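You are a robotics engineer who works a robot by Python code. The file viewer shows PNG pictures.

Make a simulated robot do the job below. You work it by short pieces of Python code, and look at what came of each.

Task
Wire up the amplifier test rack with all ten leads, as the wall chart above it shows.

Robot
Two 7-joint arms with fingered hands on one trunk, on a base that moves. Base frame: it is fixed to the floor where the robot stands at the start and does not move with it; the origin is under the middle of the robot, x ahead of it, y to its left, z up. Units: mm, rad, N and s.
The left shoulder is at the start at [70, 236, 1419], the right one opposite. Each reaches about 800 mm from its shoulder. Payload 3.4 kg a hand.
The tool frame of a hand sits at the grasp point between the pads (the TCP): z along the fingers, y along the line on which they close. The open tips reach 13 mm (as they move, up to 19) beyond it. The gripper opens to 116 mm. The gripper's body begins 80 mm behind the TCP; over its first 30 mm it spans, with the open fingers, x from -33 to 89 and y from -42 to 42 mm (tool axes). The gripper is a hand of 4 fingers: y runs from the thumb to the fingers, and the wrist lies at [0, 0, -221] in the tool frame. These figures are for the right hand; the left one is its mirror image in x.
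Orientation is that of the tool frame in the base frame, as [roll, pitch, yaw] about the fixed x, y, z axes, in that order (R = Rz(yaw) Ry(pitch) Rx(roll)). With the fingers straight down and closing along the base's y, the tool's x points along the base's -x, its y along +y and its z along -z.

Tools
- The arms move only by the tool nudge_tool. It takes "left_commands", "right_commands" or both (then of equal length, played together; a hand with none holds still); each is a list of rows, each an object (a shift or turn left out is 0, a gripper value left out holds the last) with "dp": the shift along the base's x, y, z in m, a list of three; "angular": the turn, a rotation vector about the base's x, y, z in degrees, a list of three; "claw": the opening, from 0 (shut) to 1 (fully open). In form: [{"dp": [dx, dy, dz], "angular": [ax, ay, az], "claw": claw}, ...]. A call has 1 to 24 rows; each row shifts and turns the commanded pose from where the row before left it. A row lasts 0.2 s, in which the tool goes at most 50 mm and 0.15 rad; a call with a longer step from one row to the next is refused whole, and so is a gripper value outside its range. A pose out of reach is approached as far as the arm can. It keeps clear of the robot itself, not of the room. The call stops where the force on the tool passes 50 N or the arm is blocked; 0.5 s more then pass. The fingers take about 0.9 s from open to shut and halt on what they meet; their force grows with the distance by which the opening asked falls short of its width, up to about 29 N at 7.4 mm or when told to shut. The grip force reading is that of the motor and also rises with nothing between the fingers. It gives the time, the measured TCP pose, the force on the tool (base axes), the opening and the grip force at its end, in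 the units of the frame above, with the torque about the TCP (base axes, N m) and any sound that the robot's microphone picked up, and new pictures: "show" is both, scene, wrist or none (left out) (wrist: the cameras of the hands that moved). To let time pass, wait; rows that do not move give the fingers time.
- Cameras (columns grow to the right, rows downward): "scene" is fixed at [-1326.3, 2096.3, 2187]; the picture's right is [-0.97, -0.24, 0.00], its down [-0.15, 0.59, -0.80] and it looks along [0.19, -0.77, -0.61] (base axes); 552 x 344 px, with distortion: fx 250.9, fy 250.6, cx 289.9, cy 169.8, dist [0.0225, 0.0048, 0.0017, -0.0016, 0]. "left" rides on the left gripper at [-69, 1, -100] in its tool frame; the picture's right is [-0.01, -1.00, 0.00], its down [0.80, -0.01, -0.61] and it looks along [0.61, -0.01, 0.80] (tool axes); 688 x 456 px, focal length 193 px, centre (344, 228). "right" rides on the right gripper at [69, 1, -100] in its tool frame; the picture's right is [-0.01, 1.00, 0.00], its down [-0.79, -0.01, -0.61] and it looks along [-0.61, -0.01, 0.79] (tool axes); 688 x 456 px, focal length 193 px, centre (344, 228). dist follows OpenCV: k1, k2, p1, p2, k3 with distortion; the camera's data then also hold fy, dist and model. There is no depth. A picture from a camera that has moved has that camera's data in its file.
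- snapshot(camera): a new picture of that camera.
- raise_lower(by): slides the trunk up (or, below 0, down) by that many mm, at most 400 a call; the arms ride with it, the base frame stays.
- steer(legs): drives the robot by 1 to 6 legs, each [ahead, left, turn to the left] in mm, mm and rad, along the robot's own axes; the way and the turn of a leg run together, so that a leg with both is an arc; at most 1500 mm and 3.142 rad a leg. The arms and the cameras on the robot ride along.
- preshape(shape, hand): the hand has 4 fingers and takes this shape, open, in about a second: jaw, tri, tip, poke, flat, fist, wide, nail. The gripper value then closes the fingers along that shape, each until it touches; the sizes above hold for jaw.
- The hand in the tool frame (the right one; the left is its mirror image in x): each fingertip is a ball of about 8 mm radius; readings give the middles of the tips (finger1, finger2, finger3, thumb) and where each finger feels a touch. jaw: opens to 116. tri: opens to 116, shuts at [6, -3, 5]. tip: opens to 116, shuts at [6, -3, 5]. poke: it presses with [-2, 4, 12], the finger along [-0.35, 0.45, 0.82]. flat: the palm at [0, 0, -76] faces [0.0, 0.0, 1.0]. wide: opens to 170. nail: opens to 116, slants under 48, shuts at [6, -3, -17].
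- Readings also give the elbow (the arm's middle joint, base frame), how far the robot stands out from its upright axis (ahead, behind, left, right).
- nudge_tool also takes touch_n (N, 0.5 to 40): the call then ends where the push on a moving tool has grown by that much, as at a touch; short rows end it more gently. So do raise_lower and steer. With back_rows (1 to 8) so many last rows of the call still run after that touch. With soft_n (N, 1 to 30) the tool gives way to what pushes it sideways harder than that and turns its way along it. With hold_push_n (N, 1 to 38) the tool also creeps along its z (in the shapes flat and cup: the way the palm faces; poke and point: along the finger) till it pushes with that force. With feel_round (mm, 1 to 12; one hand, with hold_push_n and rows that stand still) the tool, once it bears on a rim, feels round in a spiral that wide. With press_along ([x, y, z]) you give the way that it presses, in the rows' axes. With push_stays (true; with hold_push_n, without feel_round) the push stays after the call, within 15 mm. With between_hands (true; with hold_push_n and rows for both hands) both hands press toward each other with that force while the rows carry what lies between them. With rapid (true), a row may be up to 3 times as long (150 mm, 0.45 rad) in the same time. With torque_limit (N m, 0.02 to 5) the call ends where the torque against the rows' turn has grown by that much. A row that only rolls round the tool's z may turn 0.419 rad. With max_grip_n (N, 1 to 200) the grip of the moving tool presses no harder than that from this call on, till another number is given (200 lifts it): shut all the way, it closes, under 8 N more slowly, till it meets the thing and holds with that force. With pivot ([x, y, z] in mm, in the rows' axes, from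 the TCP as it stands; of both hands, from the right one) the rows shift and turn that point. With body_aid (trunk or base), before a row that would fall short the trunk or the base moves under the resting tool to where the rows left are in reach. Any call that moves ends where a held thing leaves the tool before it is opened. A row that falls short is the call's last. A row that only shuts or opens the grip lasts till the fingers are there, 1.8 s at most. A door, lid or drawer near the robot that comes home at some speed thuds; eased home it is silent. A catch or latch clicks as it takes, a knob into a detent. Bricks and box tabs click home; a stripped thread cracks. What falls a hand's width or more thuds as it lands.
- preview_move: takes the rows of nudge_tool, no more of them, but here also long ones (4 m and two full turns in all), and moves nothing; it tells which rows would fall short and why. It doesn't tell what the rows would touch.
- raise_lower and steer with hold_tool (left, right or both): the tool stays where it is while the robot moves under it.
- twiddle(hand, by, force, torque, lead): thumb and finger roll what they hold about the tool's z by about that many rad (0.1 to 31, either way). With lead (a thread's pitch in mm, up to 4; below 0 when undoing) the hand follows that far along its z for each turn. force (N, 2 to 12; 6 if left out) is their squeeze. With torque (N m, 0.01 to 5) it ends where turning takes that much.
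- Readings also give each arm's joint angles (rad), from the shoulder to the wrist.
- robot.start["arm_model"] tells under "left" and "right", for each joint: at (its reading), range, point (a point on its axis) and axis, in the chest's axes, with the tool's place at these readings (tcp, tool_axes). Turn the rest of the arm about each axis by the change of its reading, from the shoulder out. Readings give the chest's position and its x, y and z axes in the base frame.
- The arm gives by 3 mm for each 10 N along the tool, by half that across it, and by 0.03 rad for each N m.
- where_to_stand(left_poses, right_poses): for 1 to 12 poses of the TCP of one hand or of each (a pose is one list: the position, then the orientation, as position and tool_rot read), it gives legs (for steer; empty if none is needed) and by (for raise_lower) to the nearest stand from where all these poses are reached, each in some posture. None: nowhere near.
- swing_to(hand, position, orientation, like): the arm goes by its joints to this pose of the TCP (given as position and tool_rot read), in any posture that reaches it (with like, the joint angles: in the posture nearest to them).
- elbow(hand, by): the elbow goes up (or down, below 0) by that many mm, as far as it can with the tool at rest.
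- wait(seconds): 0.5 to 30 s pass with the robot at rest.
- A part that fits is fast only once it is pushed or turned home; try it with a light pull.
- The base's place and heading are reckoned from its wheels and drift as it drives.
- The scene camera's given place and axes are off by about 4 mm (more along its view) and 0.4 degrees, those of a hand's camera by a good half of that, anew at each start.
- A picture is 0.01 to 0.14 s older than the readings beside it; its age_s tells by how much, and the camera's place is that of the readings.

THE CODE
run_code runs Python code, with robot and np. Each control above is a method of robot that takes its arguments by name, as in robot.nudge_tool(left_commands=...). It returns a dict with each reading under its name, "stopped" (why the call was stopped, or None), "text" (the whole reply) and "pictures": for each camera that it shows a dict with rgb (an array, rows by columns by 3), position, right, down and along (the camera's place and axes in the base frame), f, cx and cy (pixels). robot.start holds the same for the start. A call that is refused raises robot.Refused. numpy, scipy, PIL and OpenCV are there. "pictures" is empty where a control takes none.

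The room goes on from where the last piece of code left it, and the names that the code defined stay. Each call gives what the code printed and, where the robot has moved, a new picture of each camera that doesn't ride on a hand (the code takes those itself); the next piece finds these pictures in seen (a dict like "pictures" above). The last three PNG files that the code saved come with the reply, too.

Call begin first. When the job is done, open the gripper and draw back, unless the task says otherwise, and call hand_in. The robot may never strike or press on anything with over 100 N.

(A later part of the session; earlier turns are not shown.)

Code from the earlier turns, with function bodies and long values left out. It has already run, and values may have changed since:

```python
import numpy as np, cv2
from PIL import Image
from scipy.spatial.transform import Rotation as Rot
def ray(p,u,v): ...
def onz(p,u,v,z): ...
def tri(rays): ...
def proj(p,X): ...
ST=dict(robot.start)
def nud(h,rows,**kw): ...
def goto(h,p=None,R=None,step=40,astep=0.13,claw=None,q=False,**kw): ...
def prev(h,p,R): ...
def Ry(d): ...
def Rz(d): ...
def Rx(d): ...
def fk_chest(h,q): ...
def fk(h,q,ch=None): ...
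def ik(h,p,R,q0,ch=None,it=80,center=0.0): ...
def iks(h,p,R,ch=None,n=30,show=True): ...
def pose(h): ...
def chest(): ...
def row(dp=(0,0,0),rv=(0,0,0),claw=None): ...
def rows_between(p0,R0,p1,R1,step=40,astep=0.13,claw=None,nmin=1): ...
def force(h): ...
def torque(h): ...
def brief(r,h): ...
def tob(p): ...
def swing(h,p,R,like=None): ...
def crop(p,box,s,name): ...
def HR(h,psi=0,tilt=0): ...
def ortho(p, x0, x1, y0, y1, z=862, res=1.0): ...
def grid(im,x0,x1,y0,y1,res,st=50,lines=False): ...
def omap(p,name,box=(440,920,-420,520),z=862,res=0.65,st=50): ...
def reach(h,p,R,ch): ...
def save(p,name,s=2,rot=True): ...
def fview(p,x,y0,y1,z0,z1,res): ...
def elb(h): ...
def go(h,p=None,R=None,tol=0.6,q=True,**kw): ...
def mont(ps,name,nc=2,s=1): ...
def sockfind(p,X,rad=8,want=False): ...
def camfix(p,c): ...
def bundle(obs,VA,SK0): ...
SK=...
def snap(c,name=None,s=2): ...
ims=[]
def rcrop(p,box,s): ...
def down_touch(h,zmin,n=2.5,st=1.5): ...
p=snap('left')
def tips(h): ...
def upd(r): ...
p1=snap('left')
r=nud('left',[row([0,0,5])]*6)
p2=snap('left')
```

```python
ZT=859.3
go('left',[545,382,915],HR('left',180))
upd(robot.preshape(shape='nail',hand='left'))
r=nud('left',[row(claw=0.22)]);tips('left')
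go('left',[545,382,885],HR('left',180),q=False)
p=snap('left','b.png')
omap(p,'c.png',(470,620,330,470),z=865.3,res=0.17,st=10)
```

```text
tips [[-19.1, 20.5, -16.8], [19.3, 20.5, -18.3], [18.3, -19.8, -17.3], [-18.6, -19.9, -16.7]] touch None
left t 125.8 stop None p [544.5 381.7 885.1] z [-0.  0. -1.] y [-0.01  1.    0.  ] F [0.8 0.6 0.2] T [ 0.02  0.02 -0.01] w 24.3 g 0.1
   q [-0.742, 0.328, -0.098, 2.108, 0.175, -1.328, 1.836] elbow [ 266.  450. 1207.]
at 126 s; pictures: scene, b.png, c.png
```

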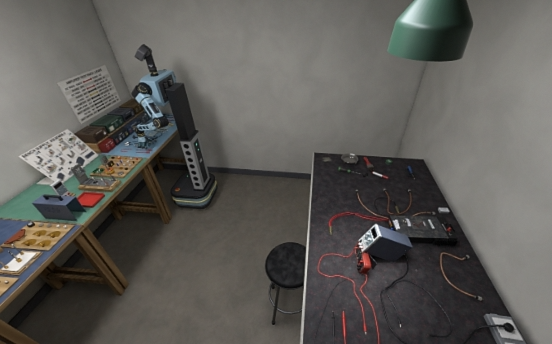

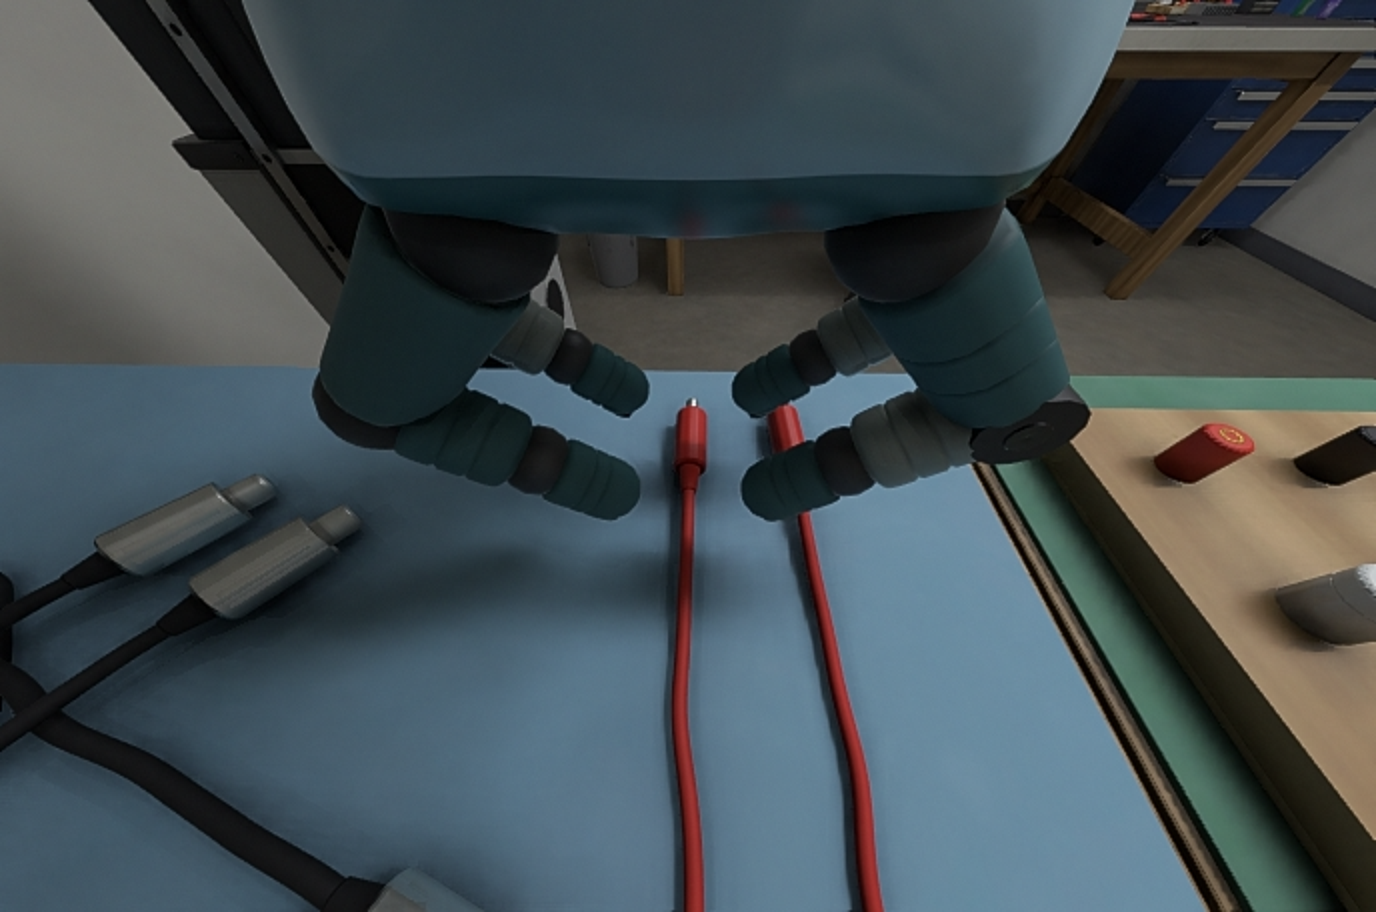

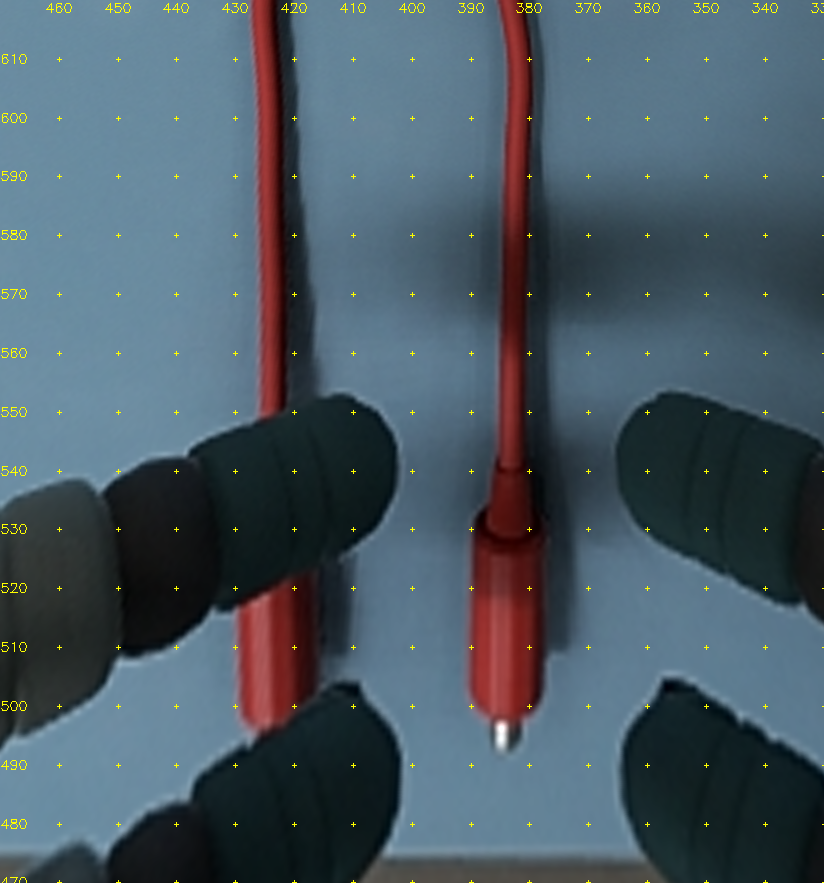

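```python
go('left',[542.5,383.3,864],HR('left',179))
r=down_touch('left',846);tips('left')
p0=snap('left')
r=nud('left',[row(claw=0.0)]+[row()]*3,max_grip_n=5,hold_push_n=3);brief(r,'left');tips('left')
p1=snap('left')
r=nud('left',[row([0,0,6])]*5);brief(r,'left');tips('left')
p2=snap('left')
mont([rcrop(x,(274,140,414,300),3.2) for x in(p0,p1,p2)],'a.png',3)
```

```text
left t 130.3 stop stopped in row 11 (left hand): the force on the tool changed by as much as was asked; the commanded pose now lies on the row's line, as far along as the tool got p [540.8 383.2 851.9] z [-0.   -0.01 -1.  ] y [ 0.02  1.   -0.01] F [-0.4 -0.8  0.3] T [ 0.05  0.01 -0.01] w 25.4 g 0.0 ('left_touch', [None, [19.0, 35.1, -17.2], None, None])
   tips [[-18.8, 20.9, -18.4], [19.2, 21.2, -17.4], [18.7, -20.8, -17.3], [-18.9, -20.2, -18.1]] touch [None, [19.0, 35.1, -17.2], None, None]
left t 132.3 stop None p [541.2 383.1 852. ] z [-0.   -0.01 -1.  ] y [ 0.02  1.   -0.01] F [0.  0.  1.4] T [ 0.01  0.02 -0.03] w 0.1 g 4.7 ('left_touch', [None, [18.3, 5.8, -14.2], [19.3, -6.4, -17.0], None])
   tips [[-19.8, 6.8, -16.9], [18.9, 12.5, -18.0], [19.0, -10.9, -18.4], [-18.4, -6.7, -16.0]] touch [None, [18.3, 5.8, -14.2], [19.3, -6.4, -17.0], None]
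left t 133.8 stop None p [542.3 383.2 882.2] z [-0.   -0.01 -1.  ] y [ 0.02  1.   -0.01] F [-0.   0.4 -1.3] T [ 0.    0.01 -0.02] w 0.1 g 5.5 ('left_touch', [None, [18.2, 6.4, -14.5], [18.8, -4.9, -15.9], None])
   tips [[-19.8, 6.8, -16.9], [19.3, 10.7, -18.1], [19.0, -10.9, -18.4], [-18.4, -6.7, -16.0]] touch [None, [18.2, 6.4, -14.5], [18.8, -4.9, -15.9], None]
at 134 s; pictures: scene, a.png
```

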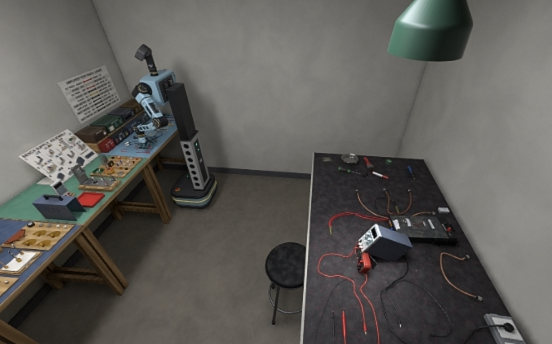

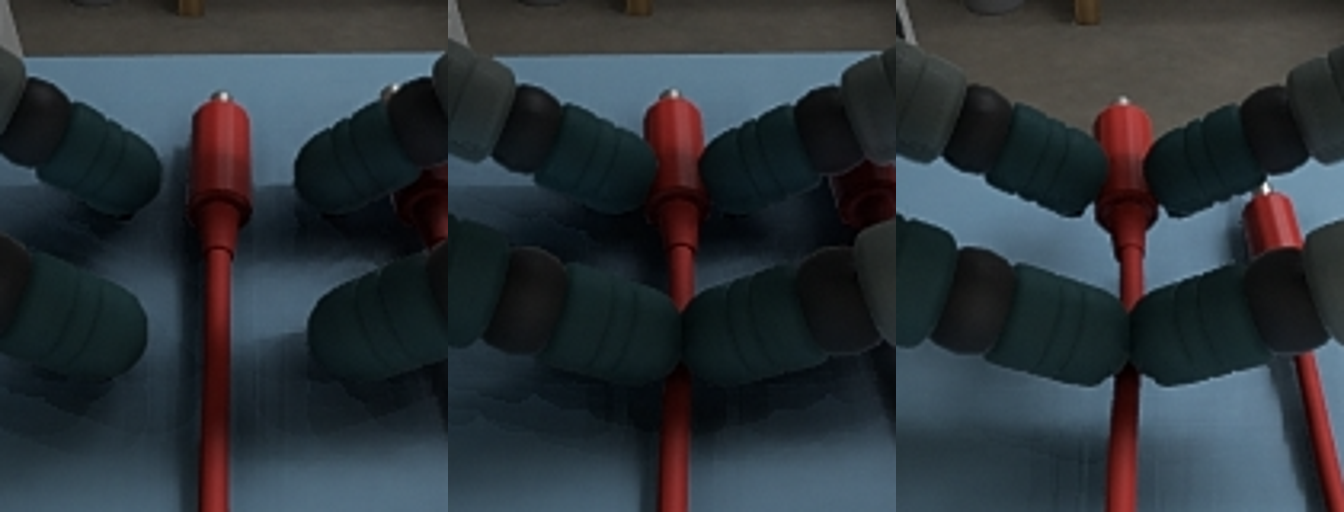

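```python
go('left',[542,383,857],HR('left',179))
ims=[]
for g in (8,12,17,24):
    r=nud('left',[row(claw=0.0)]*2,max_grip_n=g);brief(r,'left');tips('left')
    ims.append(snap('left'))
    if r['stopped']: break
mont([rcrop(x,(294,140,394,270),3.4) for x in ims],'a.png',4)
```

```text
left t 135.2 stop None p [541.6 383.1 857.5] z [-0.  0. -1.] y [0.02 1.   0.  ] F [-0.9  0.4  0.6] T [ 0.04 -0.01  0.  ] w 0.1 g 5.6 ('left_touch', [None, [18.5, 6.0, -15.2], [18.8, -4.9, -16.7], None])
   tips [[-19.8, 6.8, -16.9], [19.3, 10.7, -18.1], [19.6, -10.4, -18.5], [-19.2, -6.0, -17.6]] touch [None, [18.5, 6.0, -15.2], [18.8, -4.9, -16.7], None]
left t 135.7 stop None p [541.6 383.1 857.5] z [-0.  0. -1.] y [0.02 1.   0.  ] F [0.2 0.5 0. ] T [-0.01 -0.01 -0.04] w 0.1 g 4.7 ('left_touch', [None, [17.6, 6.2, -14.7], [19.6, -4.4, -15.3], None])
   tips [[-19.8, 6.8, -16.9], [19.3, 10.7, -18.1], [18.9, -11.1, -17.8], [-19.2, -6.0, -17.6]] touch [None, [17.6, 6.2, -14.7], [19.6, -4.4, -15.3], None]
left t 136.2 stop None p [541.6 383.1 857.5] z [-0.  0. -1.] y [0.02 1.   0.  ] F [-0.1 -0.4  0.3] T [-0.01 -0.03 -0.01] w 0.1 g 4.8 ('left_touch', [None, [17.8, 6.1, -14.3], [19.0, -5.1, -15.7], None])
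   tips [[-19.8, 6.8, -16.9], [19.3, 10.7, -18.1], [18.9, -11.1, -17.8], [-19.2, -6.0, -17.6]] touch [None, [17.8, 6.1, -14.3], [19.0, -5.1, -15.7], None]
left t 136.7 stop None p [541.6 383.1 857.5] z [-0.  0. -1.] y [0.02 1.   0.  ] F [ 0.2 -0.6 -0.1] T [-0.02  0.03  0.01] w 0.1 g 5.3 ('left_touch', [None, [17.9, 6.3, -15.0], [18.7, -5.2, -16.1], None])
   tips [[-19.8, 6.8, -16.9], [19.3, 10.7, -18.1], [18.9, -11.1, -17.8], [-19.2, -6.0, -17.6]] touch [None, [17.9, 6.3, -15.0], [18.7, -5.2, -16.1], None]
at 137 s; pictures: scene, a.png
```

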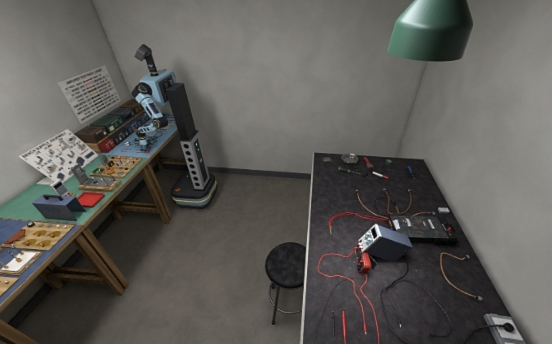

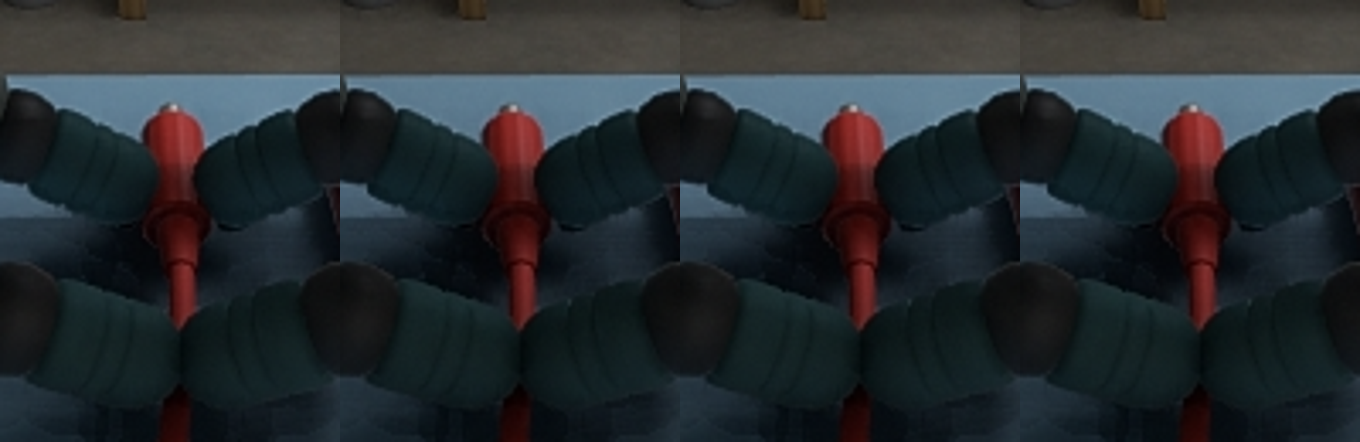

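```python
go('left',[542,363,858],HR('left',179))
r=down_touch('left',845,n=2.5,st=1);tips('left')
r=nud('left',[row(claw=0.1),row(claw=0.2),row()]);brief(r,'left');tips('left')
p0=snap('left')
r=nud('left',[row()]*6,hold_push_n=4);brief(r,'left');tips('left')
p1=snap('left')
mont([rcrop(x,(274,140,414,300),4.8) for x in(p0,p1)],'a.png',2)
```

```text
left t 141.6 stop stopped in row 8 (left hand): the force on the tool changed by as much as was asked; the commanded pose now lies on the row's line, as far along as the tool got p [541.9 362.7 853.4] z [ 0.  0. -1.] y [0.02 1.   0.  ] F [ 1.6  0.1 -0.5] T [-0.01 -0.03 -0.02] w 0.1 g 4.8 ('left_touch', [None, [18.7, 6.8, -15.2], [18.8, -4.7, -16.1], None])
   tips [[-19.8, 6.8, -16.9], [19.3, 10.7, -18.1], [18.9, -11.1, -17.8], [-19.2, -6.0, -17.6]] touch [None, [18.7, 6.8, -15.2], [18.8, -4.7, -16.1], None]
left t 142.9 stop None p [541.9 363.1 853.3] z [ 0.  0. -1.] y [0.02 1.   0.  ] F [ 0.9  0.8 -0.5] T [0.02 0.03 0.  ] w 22.7 g 0.0
   tips [[-19.4, 19.2, -17.6], [18.4, 18.8, -16.9], [18.6, -20.3, -17.5], [-19.4, -19.2, -17.1]] touch None
left t 144.8 stop None p [542.  363.4 850.6] z [ 0.01  0.   -1.  ] y [0.02 1.   0.  ] F [-0.9  0.1  4.3] T [-0.04  0.02  0.01] w 22.8 g 0.2 ('left_touch', [None, [19.7, 17.9, -7.6], [19.7, -17.7, -8.1], [-16.8, -16.8, -7.7]])
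   tips [[-19.4, 19.2, -17.6], [18.9, 19.8, -16.9], [19.3, -19.3, -18.2], [-19.4, -19.2, -17.1]] touch [None, [19.7, 17.9, -7.6], [19.7, -17.7, -8.1], [-16.8, -16.8, -7.7]]
at 145 s; pictures: scene, a.png
```

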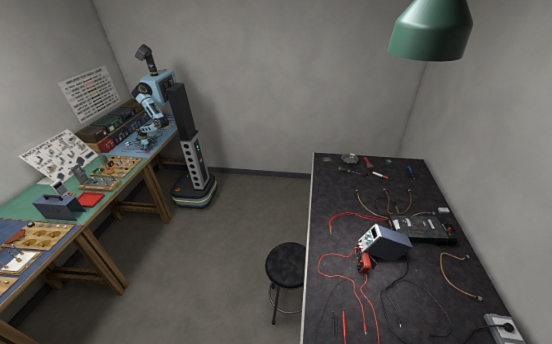

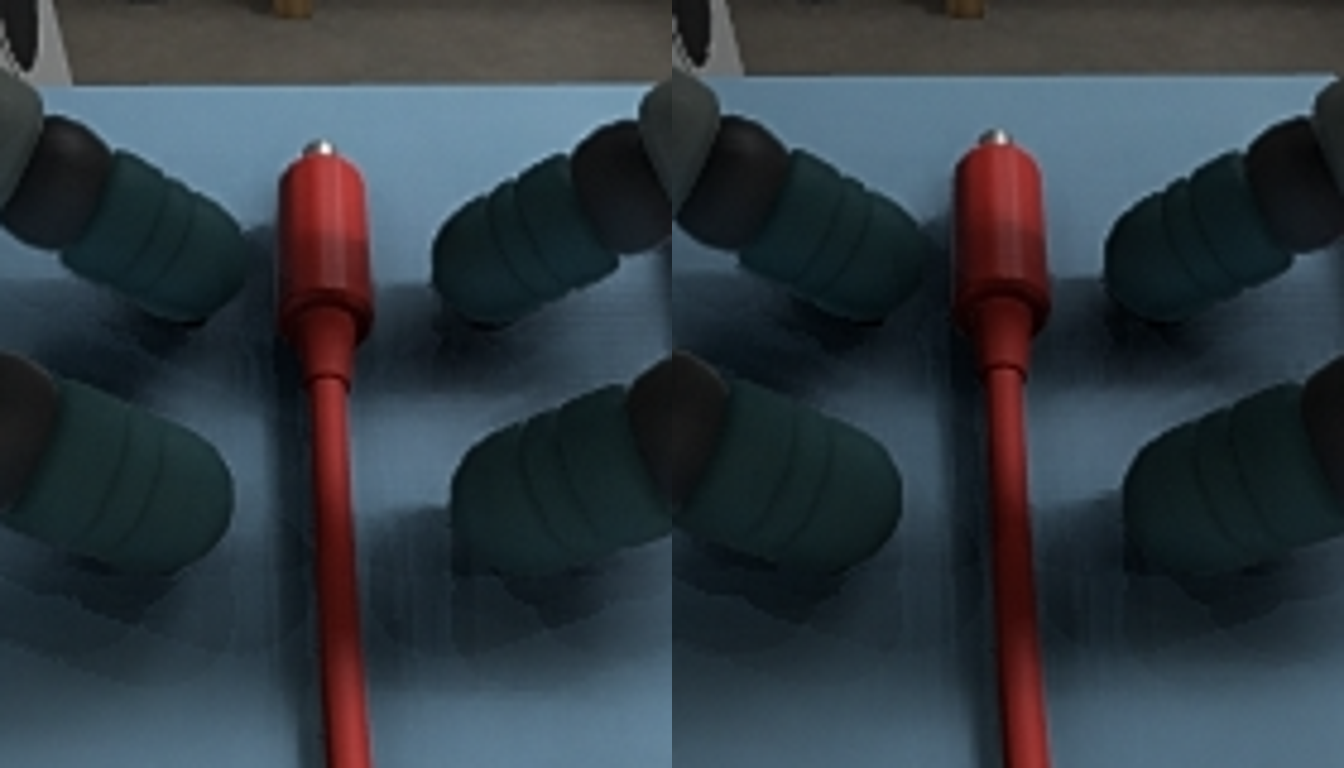

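```python
r=nud('left',[row(claw=0.0)]+[row()]*3,max_grip_n=12,hold_push_n=4);brief(r,'left');tips('left')
p1=snap('left')
r=nud('left',[row([0,0,4])]*5);brief(r,'left');tips('left')
p2=snap('left')
mont([rcrop(x,(274,140,414,300),4.8) for x in(p1,p2)],'a.png',2)
```

```text
left t 146.2 stop None p [542.8 363.2 851.5] z [ 0.01  0.01 -1.  ] y [0.02 1.   0.01] F [1.1 0.9 3.4] T [-0.01 -0.06  0.06] w 0.7 g 12.4 ('left_touch', [[-16.9, 4.4, -10.1], [17.9, 5.3, -15.6], [19.2, -5.4, -17.0], [-16.6, -1.2, -10.9]])
   tips [[-19.8, 9.1, -17.4], [18.7, 11.6, -17.8], [19.0, -12.1, -18.3], [-18.9, -5.6, -17.2]] touch [[-16.9, 4.4, -10.1], [17.9, 5.3, -15.6], [19.2, -5.4, -17.0], [-16.6, -1.2, -10.9]]
left t 147.7 stop None p [542.6 364.  869.1] z [ 0.  0. -1.] y [0.02 1.   0.  ] F [-0.  -0.1  0.1] T [-0.03 -0.02 -0.01] w 0.2 g 12.2 ('left_touch', [None, [17.9, 5.2, -16.0], [19.3, -5.5, -16.6], None])
   tips [[-18.6, 8.0, -17.3], [19.4, 10.7, -18.0], [19.0, -11.0, -19.9], [-18.9, -5.5, -17.3]] touch [None, [17.9, 5.2, -16.0], [19.3, -5.5, -16.6], None]
at 148 s; pictures: scene, a.png
```

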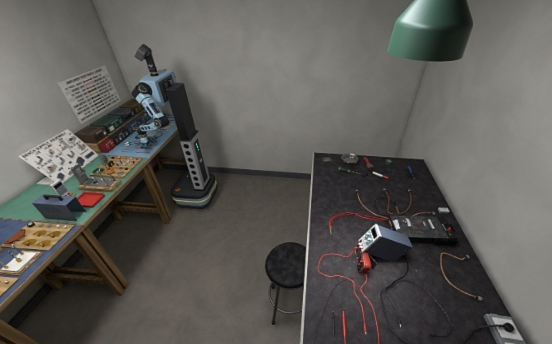

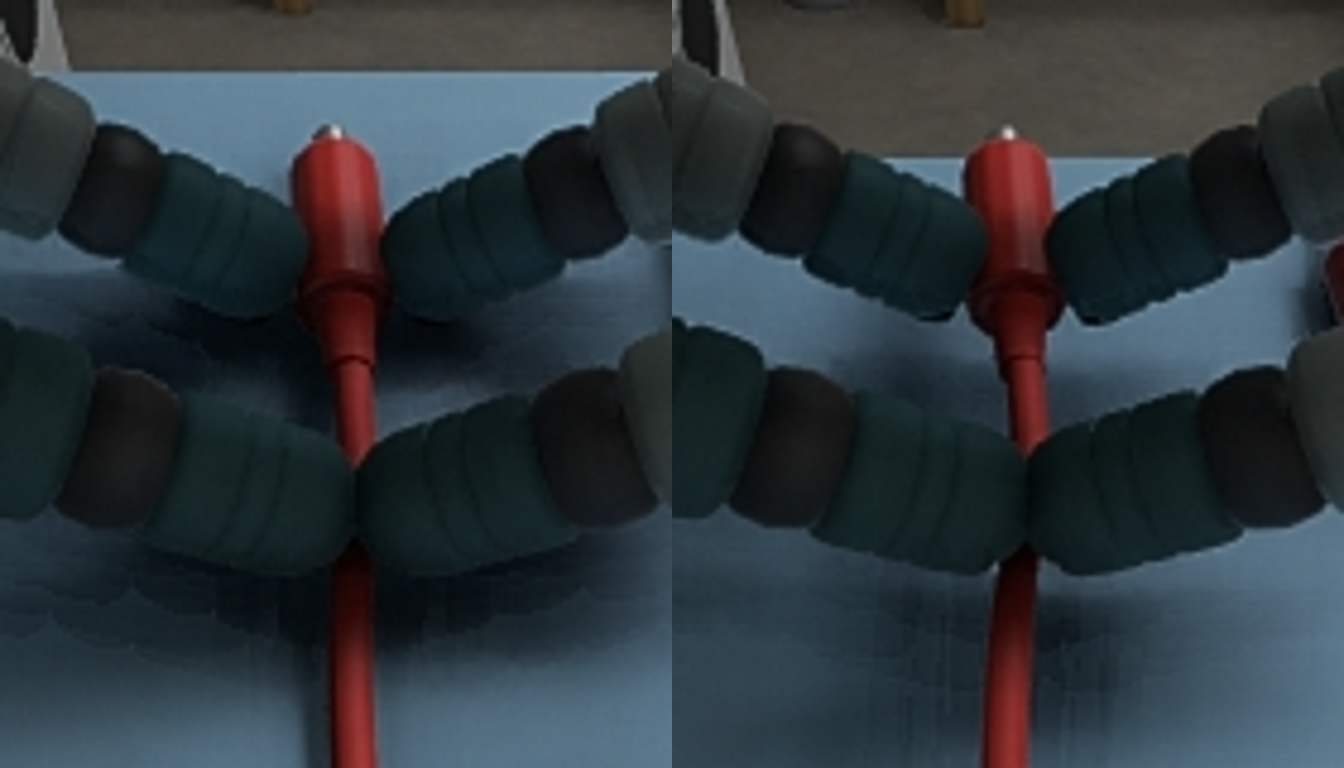

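```python
r=upd(robot.wait(seconds=3));brief(r,'left');tips('left')
p1=snap('left')
go('left',[600,370,930],HR('left',170),tol=3,q=False);tips('left')
p2=snap('left','b.png')
mont([rcrop(x,(274,140,414,300),4.8) for x in(p1,p2)],'a.png',2)
```

```text
left t 150.7 stop None p [542.8 364.  869.1] z [ 0.  0. -1.] y [0.02 1.   0.  ] F [0.8 0.3 0.5] T [ 0.01 -0.01 -0.03] w 0.2 g 12.0 ('left_touch', [None, [18.7, 5.2, -15.8], [19.2, -5.5, -17.9], None])
   tips [[-18.6, 8.0, -17.3], [19.4, 10.7, -18.0], [19.0, -11.0, -19.9], [-18.9, -5.5, -17.3]] touch [None, [18.7, 5.2, -15.8], [19.2, -5.5, -17.9], None]
left t 151.9 stop None p [600.  371.  931.3] z [-0.  0. -1.] y [0.17 0.98 0.  ] F [-0.5  0.5 -0.9] T [ 0.03 -0.01 -0.01] w 0.1 g 12.1 ('left_touch', [None, [17.3, 6.1, -10.6], [18.8, -4.6, -12.0], None])
   q [-0.557, 0.347, -0.133, 2.171, 0.216, -1.562, 1.703] elbow [ 309.  454. 1189.]
   tips [[-18.6, 8.0, -17.3], [18.8, 10.1, -18.5], [19.4, -9.3, -19.1], [-18.9, -5.5, -17.3]] touch [None, [17.3, 6.1, -10.6], [18.8, -4.6, -12.0], None]
at 152 s; pictures: scene, b.png, a.png
```

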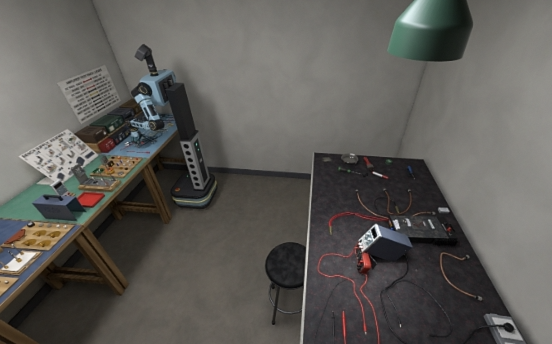

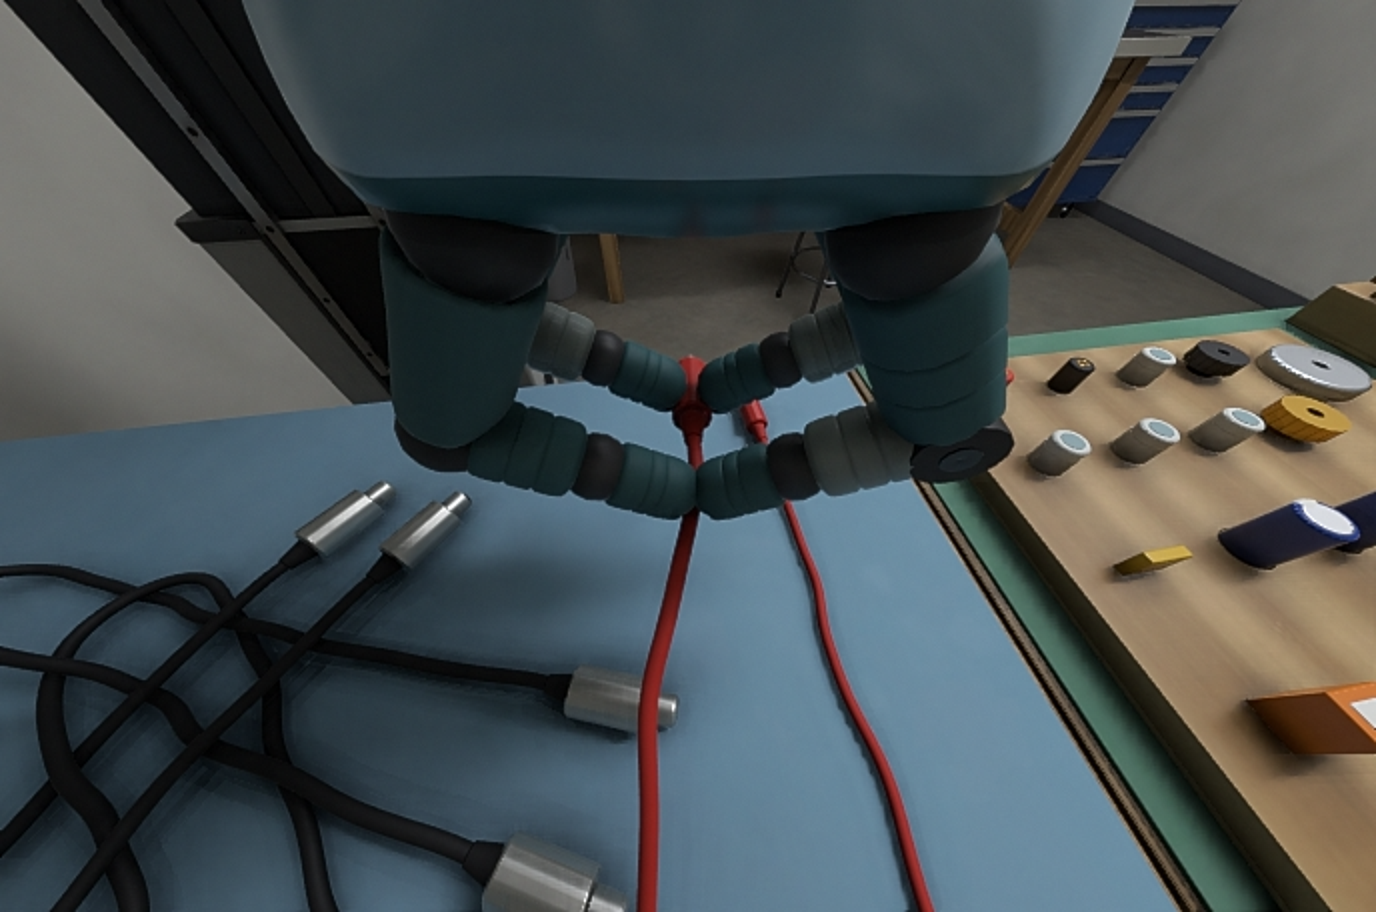

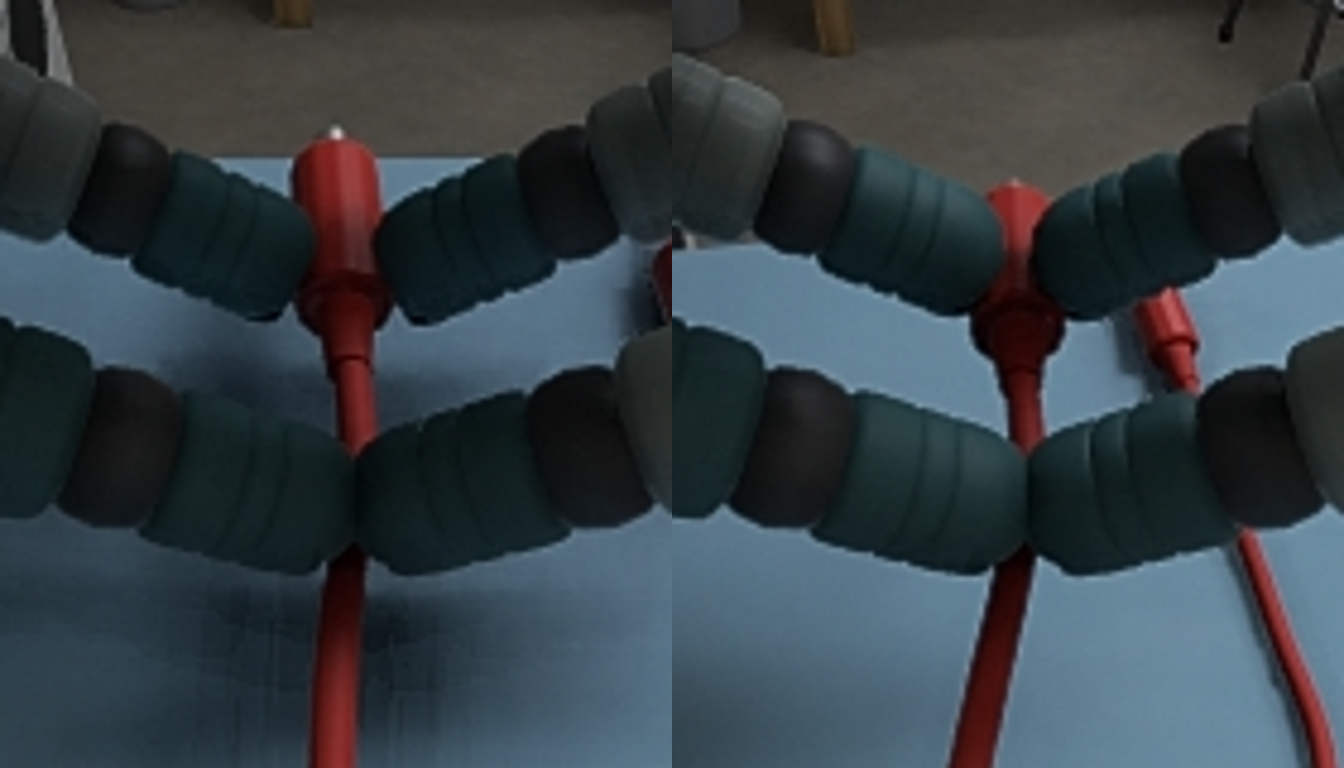

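```python
ims=[]
for p_,ps in [([640,370,930],130),([690,380,925],80),([750,410,915],30),([790,430,895],0)]:
    r=go('left',p_,HR('left',ps),tol=3,step=15,astep=0.08);brief(r,'left');tips('left')
    ims.append(snap('left'))
    if r['stopped']: break
mont([rcrop(x,(294,140,394,270),3.4) for x in ims],'a.png',4)
save(ims[-1],'b.png')
```

```text
left t 154.9 stop None p [640.8 369.8 930.6] z [ 0.  0. -1.] y [0.77 0.64 0.  ] F [ 0.5  0.  -0.2] T [-0.02 -0.03  0.02] w 0.1 g 12.4 ('left_touch', [None, [17.8, 5.7, -10.8], [19.3, -5.0, -11.8], None])
   tips [[-18.6, 8.0, -17.3], [18.8, 10.1, -18.5], [19.3, -8.9, -19.1], [-18.9, -5.5, -17.3]] touch [None, [17.8, 5.7, -10.8], [19.3, -5.0, -11.8], None]
left t 158.2 stop None p [688.5 379.2 925.9] z [ 0.01  0.   -1.  ] y [ 0.98 -0.17  0.01] F [-0.1 -0.4  0.4] T [-0.02  0.03 -0.01] w 0.1 g 11.7 ('left_touch', [None, [18.2, 6.1, -10.9], [19.3, -4.7, -12.6], None])
   tips [[-18.9, 7.5, -18.1], [18.8, 10.1, -18.5], [19.3, -8.9, -19.1], [-18.9, -5.5, -17.3]] touch [None, [18.2, 6.1, -10.9], [19.3, -4.7, -12.6], None]
left t 161.6 stop None p [749.3 409.7 914.3] z [ 0. -0. -1.] y [ 0.5  -0.86  0.  ] F [ 0.2 -0.1 -0.3] T [0.   0.02 0.03] w 0.1 g 12.2 ('left_touch', [None, [16.9, 6.1, -10.8], [18.7, -6.0, -11.6], None])
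   tips [[-19.1, 7.1, -18.5], [18.8, 10.1, -18.5], [19.3, -8.9, -19.1], [-18.9, -5.5, -17.3]] touch [None, [16.9, 6.1, -10.8], [18.7, -6.0, -11.6], None]
left t 163.6 stop None p [790.5 430.7 895. ] z [ 0.   -0.01 -1.  ] y [ 0.   -1.    0.01] F [-0.2 -0.5  0.4] T [0.03 0.03 0.03] w 0.1 g 12.2 ('left_touch', [None, [16.8, 6.1, -10.7], [18.1, -4.4, -12.1], None])
   tips [[-19.1, 7.1, -18.5], [18.8, 10.1, -18.5], [19.3, -8.9, -19.1], [-18.9, -5.5, -17.3]] touch [None, [16.8, 6.1, -10.7], [18.1, -4.4, -12.1], None]
at 164 s; pictures: scene, a.png, b.png
```

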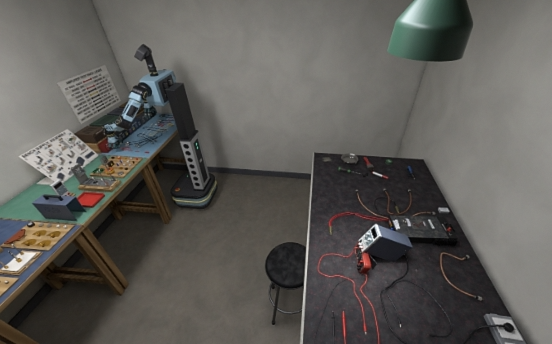

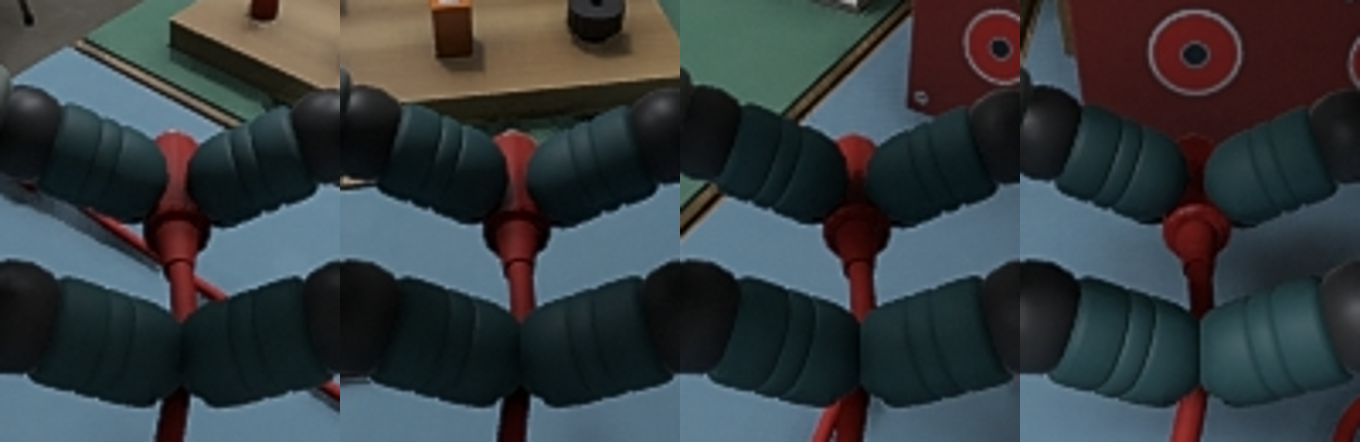

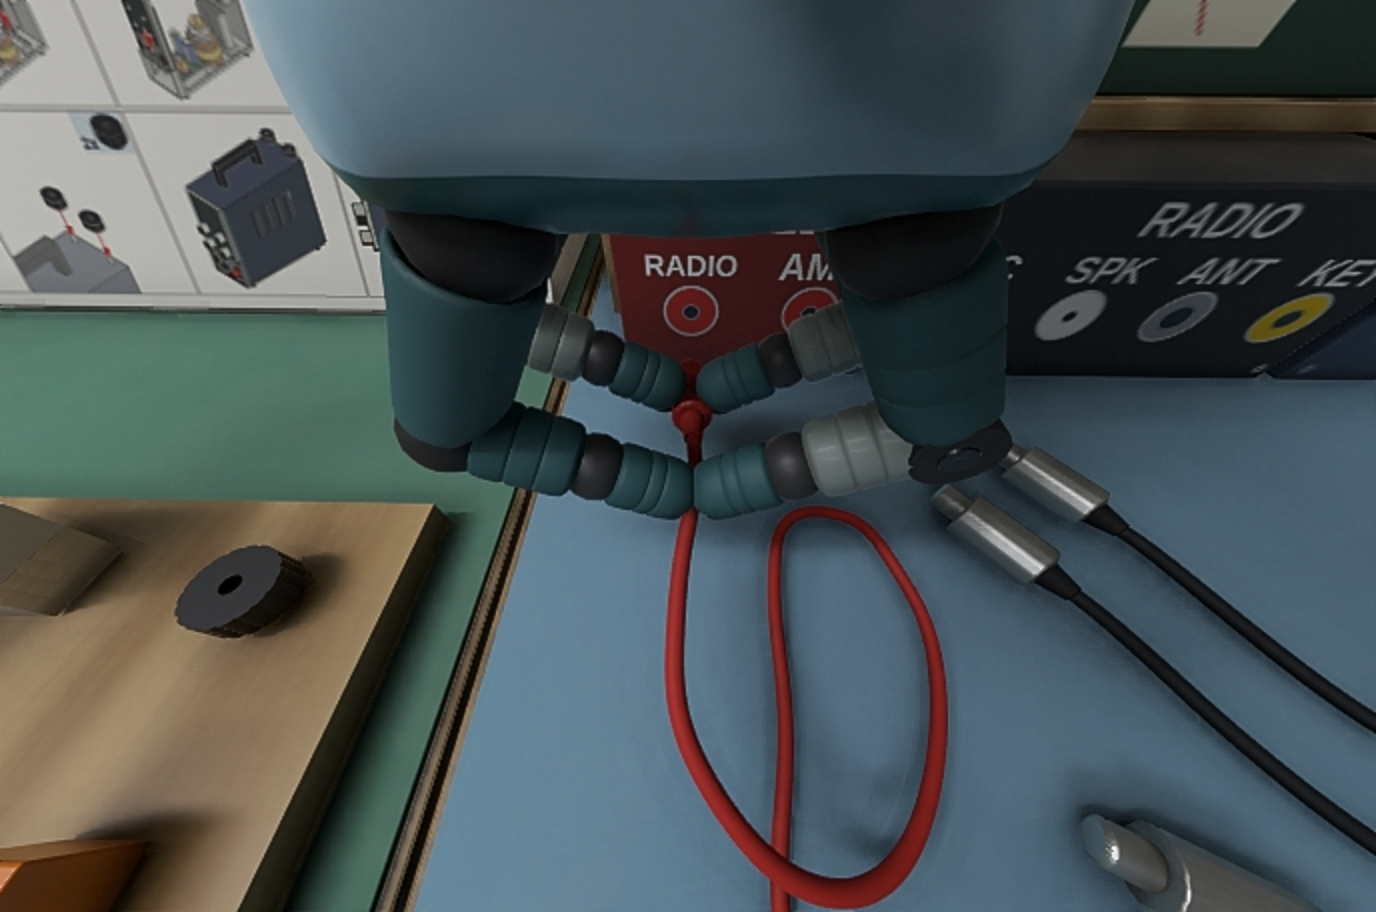

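```python
def prev(h,p,R):
    p0,R0=pose(h)
    rows=rows_between(p0,R0,p,R,60,0.2)
    if len(rows)>24: rows=rows_between(p0,R0,p,R,200,0.4)
    t=robot.preview_move(**{h+'_commands':rows})['text'];print(t.split('\n')[0]);return t.startswith('every')
def simik(h,p,R,n=8):
    p0,R0=pose(h);q=np.array(ST[h+'_joint angles']);rv=Rot.from_matrix(R@R0.T).as_rotvec()
    for i in range(1,n+1):
        q,err,m,pts=ik(h,p0+(np.array(p)-p0)*i/n,Rot.from_rotvec(rv*i/n).as_matrix()@R0,q,it=15)
    print('sim',q,round(err,1),'elbow',pts[3].round())
simik('right',[790,280,920],HR('right',80,40))
if prev('right',[770,200,980],HR('right',50,25)):
    go('right',[770,200,980],HR('right',50,25),tol=3,q=False)
    if prev('right',[790,290,920],HR('right',82,40)):
        go('right',[790,290,920],HR('right',82,40),tol=3,q=False)
pr=snap('right','a.png')
```

```text
sim [ 0.57 -0.04 -1.12  0.95  1.01 -0.72 -2.35] 0.0 elbow [ 575.  -73. 1197.]
every row is in reach
right t 165.9 stop None p [770.3 200.  978.9] z [ 0.27  0.32 -0.91] y [-0.77  0.64 -0.  ] F [-0.8 -0.6 -0.8] T [-0.01 -0.01  0.04] w 115.7 g 0.1 ('left_touch', [None, [16.5, 5.6, -11.1], [18.2, -5.6, -12.0], None])
   q [0.469, 0.192, -1.105, 1.606, 0.408, -1.227, -1.347] elbow [ 551. -135. 1182.]
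every row is in reach
right t 168.9 stop None p [789.  290.8 919.9] z [ 0.09  0.63 -0.77] y [-0.99  0.14 -0.  ] F [0.3 0.4 0.3] T [-0.   -0.03 -0.02] w 115.7 g 0.1 ('left_touch', [None, [17.6, 6.1, -10.6], [18.8, -5.0, -11.5], None])
   q [0.607, -0.051, -1.176, 0.918, 1.061, -0.702, -2.37] elbow [ 582.  -70. 1203.]
at 169 s; pictures: scene, a.png
```

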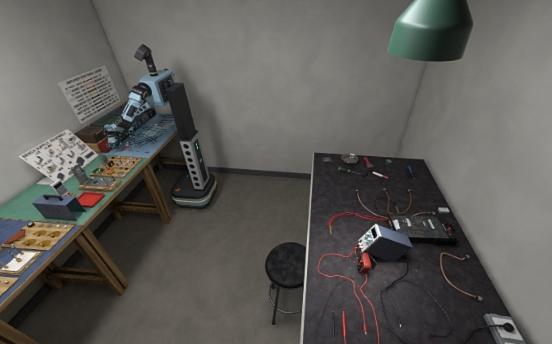

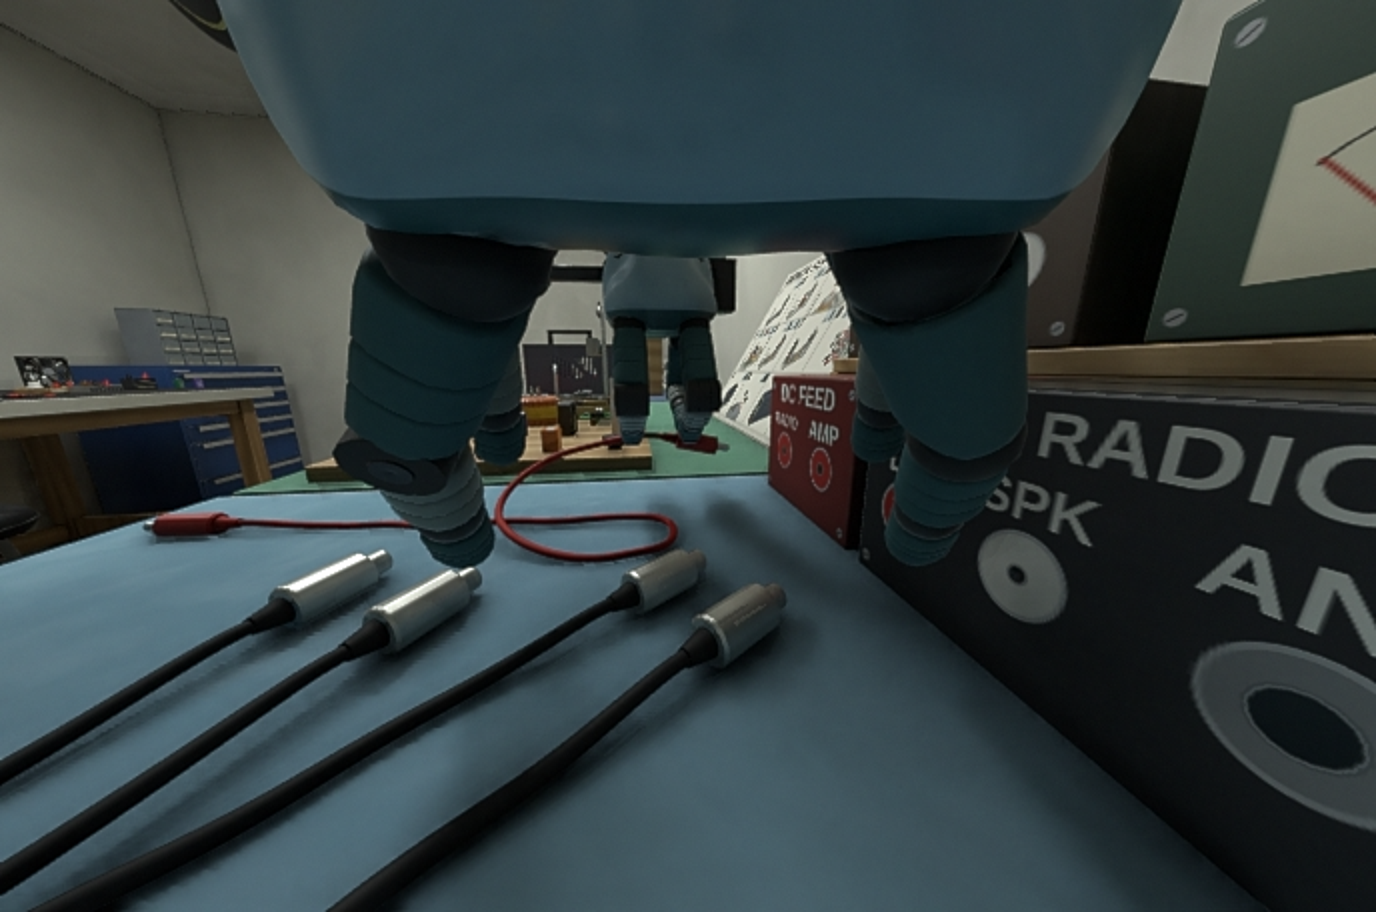

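```python
def sview(p,y,x0,x1,z0,z1,res,st=10):
    xs=np.arange(x0,x1,res);zs=np.arange(z1,z0,-res)
    X,Z=np.meshgrid(xs,zs);W=np.stack([X,np.full_like(X,y,dtype=float),Z],-1)
    uv=proj(p,W).astype(np.float32)
    im=cv2.remap(p['rgb'],uv[...,0]-0.5,uv[...,1]-0.5,cv2.INTER_CUBIC,borderMode=cv2.BORDER_CONSTANT)
    im=(255*(im/255.)**0.65).astype(np.uint8)
    for x in np.arange(np.ceil(x0/st)*st,x1,st):
        u=int(round((x-x0)/res));cv2.putText(im,str(int(x)),(u-14,12),0,0.45,(255,255,0),1)
        for z in np.arange(np.ceil(z0/st)*st,z1,st):
            cv2.drawMarker(im,(u,int(round((z1-z)/res))),(255,255,0),cv2.MARKER_CROSS,5,1)
    for z in np.arange(np.ceil(z0/st)*st,z1,st): cv2.putText(im,str(int(z)),(0,int(round((z1-z)/res))+4),0,0.45,(255,255,0),1)
    return im
Image.fromarray(sview(pr,431,740,890,870,970,0.12)).save('a.png')
```

```text
at 169 s; pictures: a.png
```

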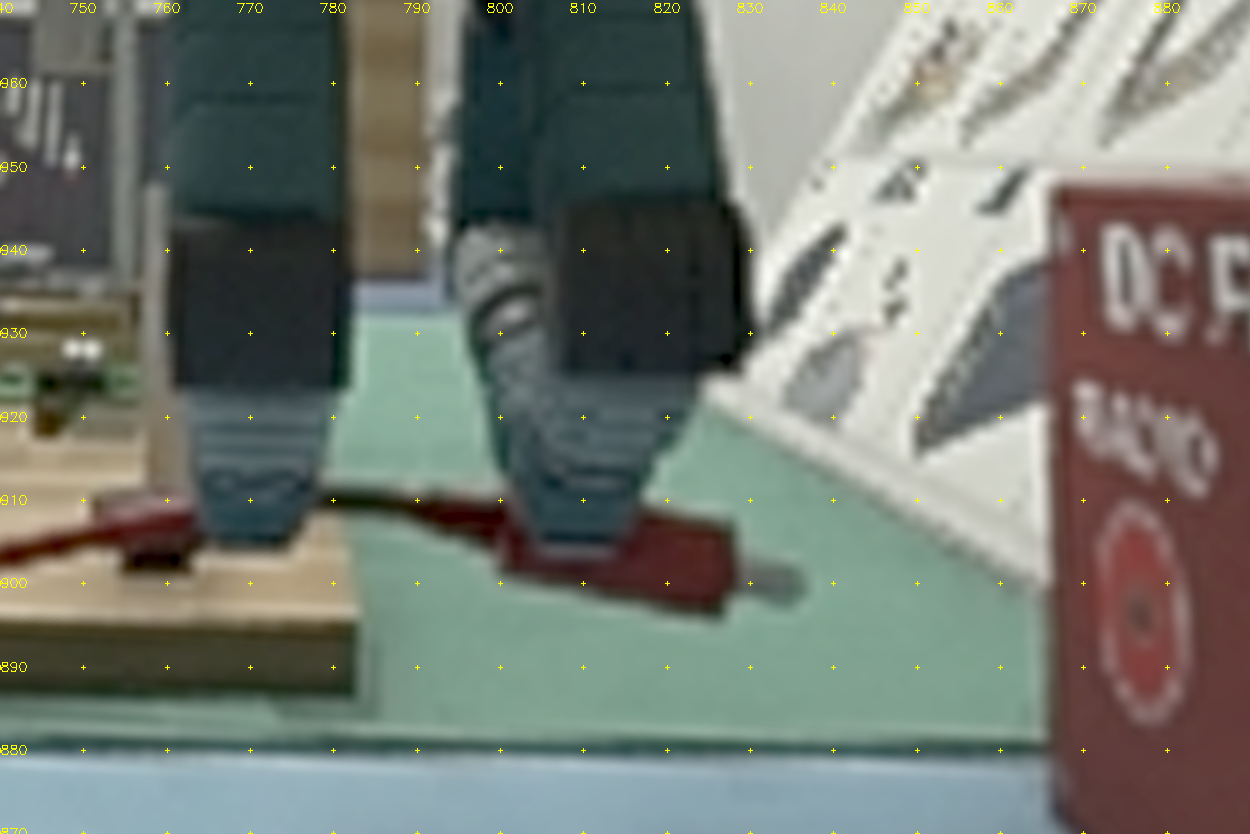

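```python
PL={'dc':dict(r=6.1,L=27.5,pr=2.75,pl=9.3),'coax':dict(r=8,L=30,pr=4.5,pl=10),'jack':dict(r=5,L=27,pr=1.75,pl=13),'rca':dict(r=6,L=27,pr=1.6,pl=9)}
def plugcircles(tip,ax,t):
    m=PL[t];ax=ax/np.linalg.norm(ax);a=np.cross(ax,[0,0,1.]);a/=np.linalg.norm(a);b=np.cross(ax,a)
    th=np.linspace(0,2*np.pi,25)[:,None];c=np.cos(th)*a+np.sin(th)*b
    return [tip+m['pr']*c,tip-ax*m['pl']+m['r']*c,tip-ax*(m['pl']+m['L'])+m['r']*c]
def zoom(p,X,half=(50,60),s=6,curves=(),gamma=0.7):
    u,v=proj(p,X);u0,v0=int(round(u))-half[0],int(round(v))-half[1]
    W,H=2*half[0]*s,2*half[1]*s
    U,V=np.meshgrid(np.arange(W),np.arange(H))
    # rotated by 180 deg
    mu=(u0+2*half[0]-(U+0.5)/s-0.5).astype(np.float32);mv=(v0+2*half[1]-(V+0.5)/s-0.5).astype(np.float32)
    im=cv2.remap(p['rgb'],mu,mv,cv2.INTER_CUBIC);im=(255*(im/255.)**gamma).astype(np.uint8)
    for c in curves:
        uv=proj(p,c);xy=np.stack([(u0+2*half[0]-uv[:,0])*s-0.5,(v0+2*half[1]-uv[:,1])*s-0.5],1)
        for q in xy: cv2.circle(im,(int(round(q[0])),int(round(q[1]))),1,(0,255,0),-1)
    return im
def totool(h,X,d=None):
    p,R=pose(h);return R.T@(X-p) if d is None else (R.T@(X-p),R.T@d)
def toworld(h,G):
    p,R=pose(h);return p+R@G[0],R@G[1]
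def aim(h,G,tip):
    "hand pose that puts the plug's tip at tip, along +x"
    R0=HR(h,0);a=R0@G[1]
    R=Ry(np.degrees(np.arctan2(a[2],np.hypot(a[0],a[1]))))@Rz(-np.degrees(np.arctan2(a[1],a[0])))@R0
    return np.asarray(tip,float)-R@G[0],R
ax=np.array([np.cos(np.radians(10.5)),0.0,-np.sin(np.radians(10.5))])
G=totool('left',np.array([837.5,430.7,899.7]),ax);print(G)
p0=snap('left');z0=zoom(p0,toworld('left',G)[0],curves=plugcircles(*toworld('left',G),'dc'))
pp,RR=aim('left',G,SK['feed_radio']-[6,0,0])
go('left',pp,RR,step=10,astep=0.05,q=False)
p1=snap('left');z1=zoom(p1,toworld('left',G)[0],curves=plugcircles(*toworld('left',G),'dc'))
mont([z0,z1],'b.png')
pr=snap('right');Image.fromarray(sview(pr,431,790,900,870,930,0.1)).save('a.png')
print(toworld('left',G),sockfind(p1,SK['feed_radio'])[:4])
```

```text
(array([45.59,  1.47, -4.05]), array([0.98, 0.  , 0.18]))
left t 172.0 stop None p [828.3 431.6 883.4] z [ 0.19  0.   -0.98] y [ 0. -1. -0.] F [0.5 0.3 0.3] T [ 0.02 -0.02 -0.01] w 0.1 g 12.5 ('left_touch', [None, [16.4, 5.8, -11.3], [17.6, -4.7, -12.5], None])
   q [0.368, 0.707, -0.787, 1.351, 0.714, -1.066, -1.108] elbow [ 520.  527. 1220.]
(array([872.33, 430.18, 895.98]), array([ 1.  , -0.  ,  0.01])) (array([878.53, 430.49, 896.76]), array([342.34, 277.35]), np.float64(0.11381104722982607), np.float32(1.6828893))
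at 172 s; pictures: scene, b.png, a.png
```

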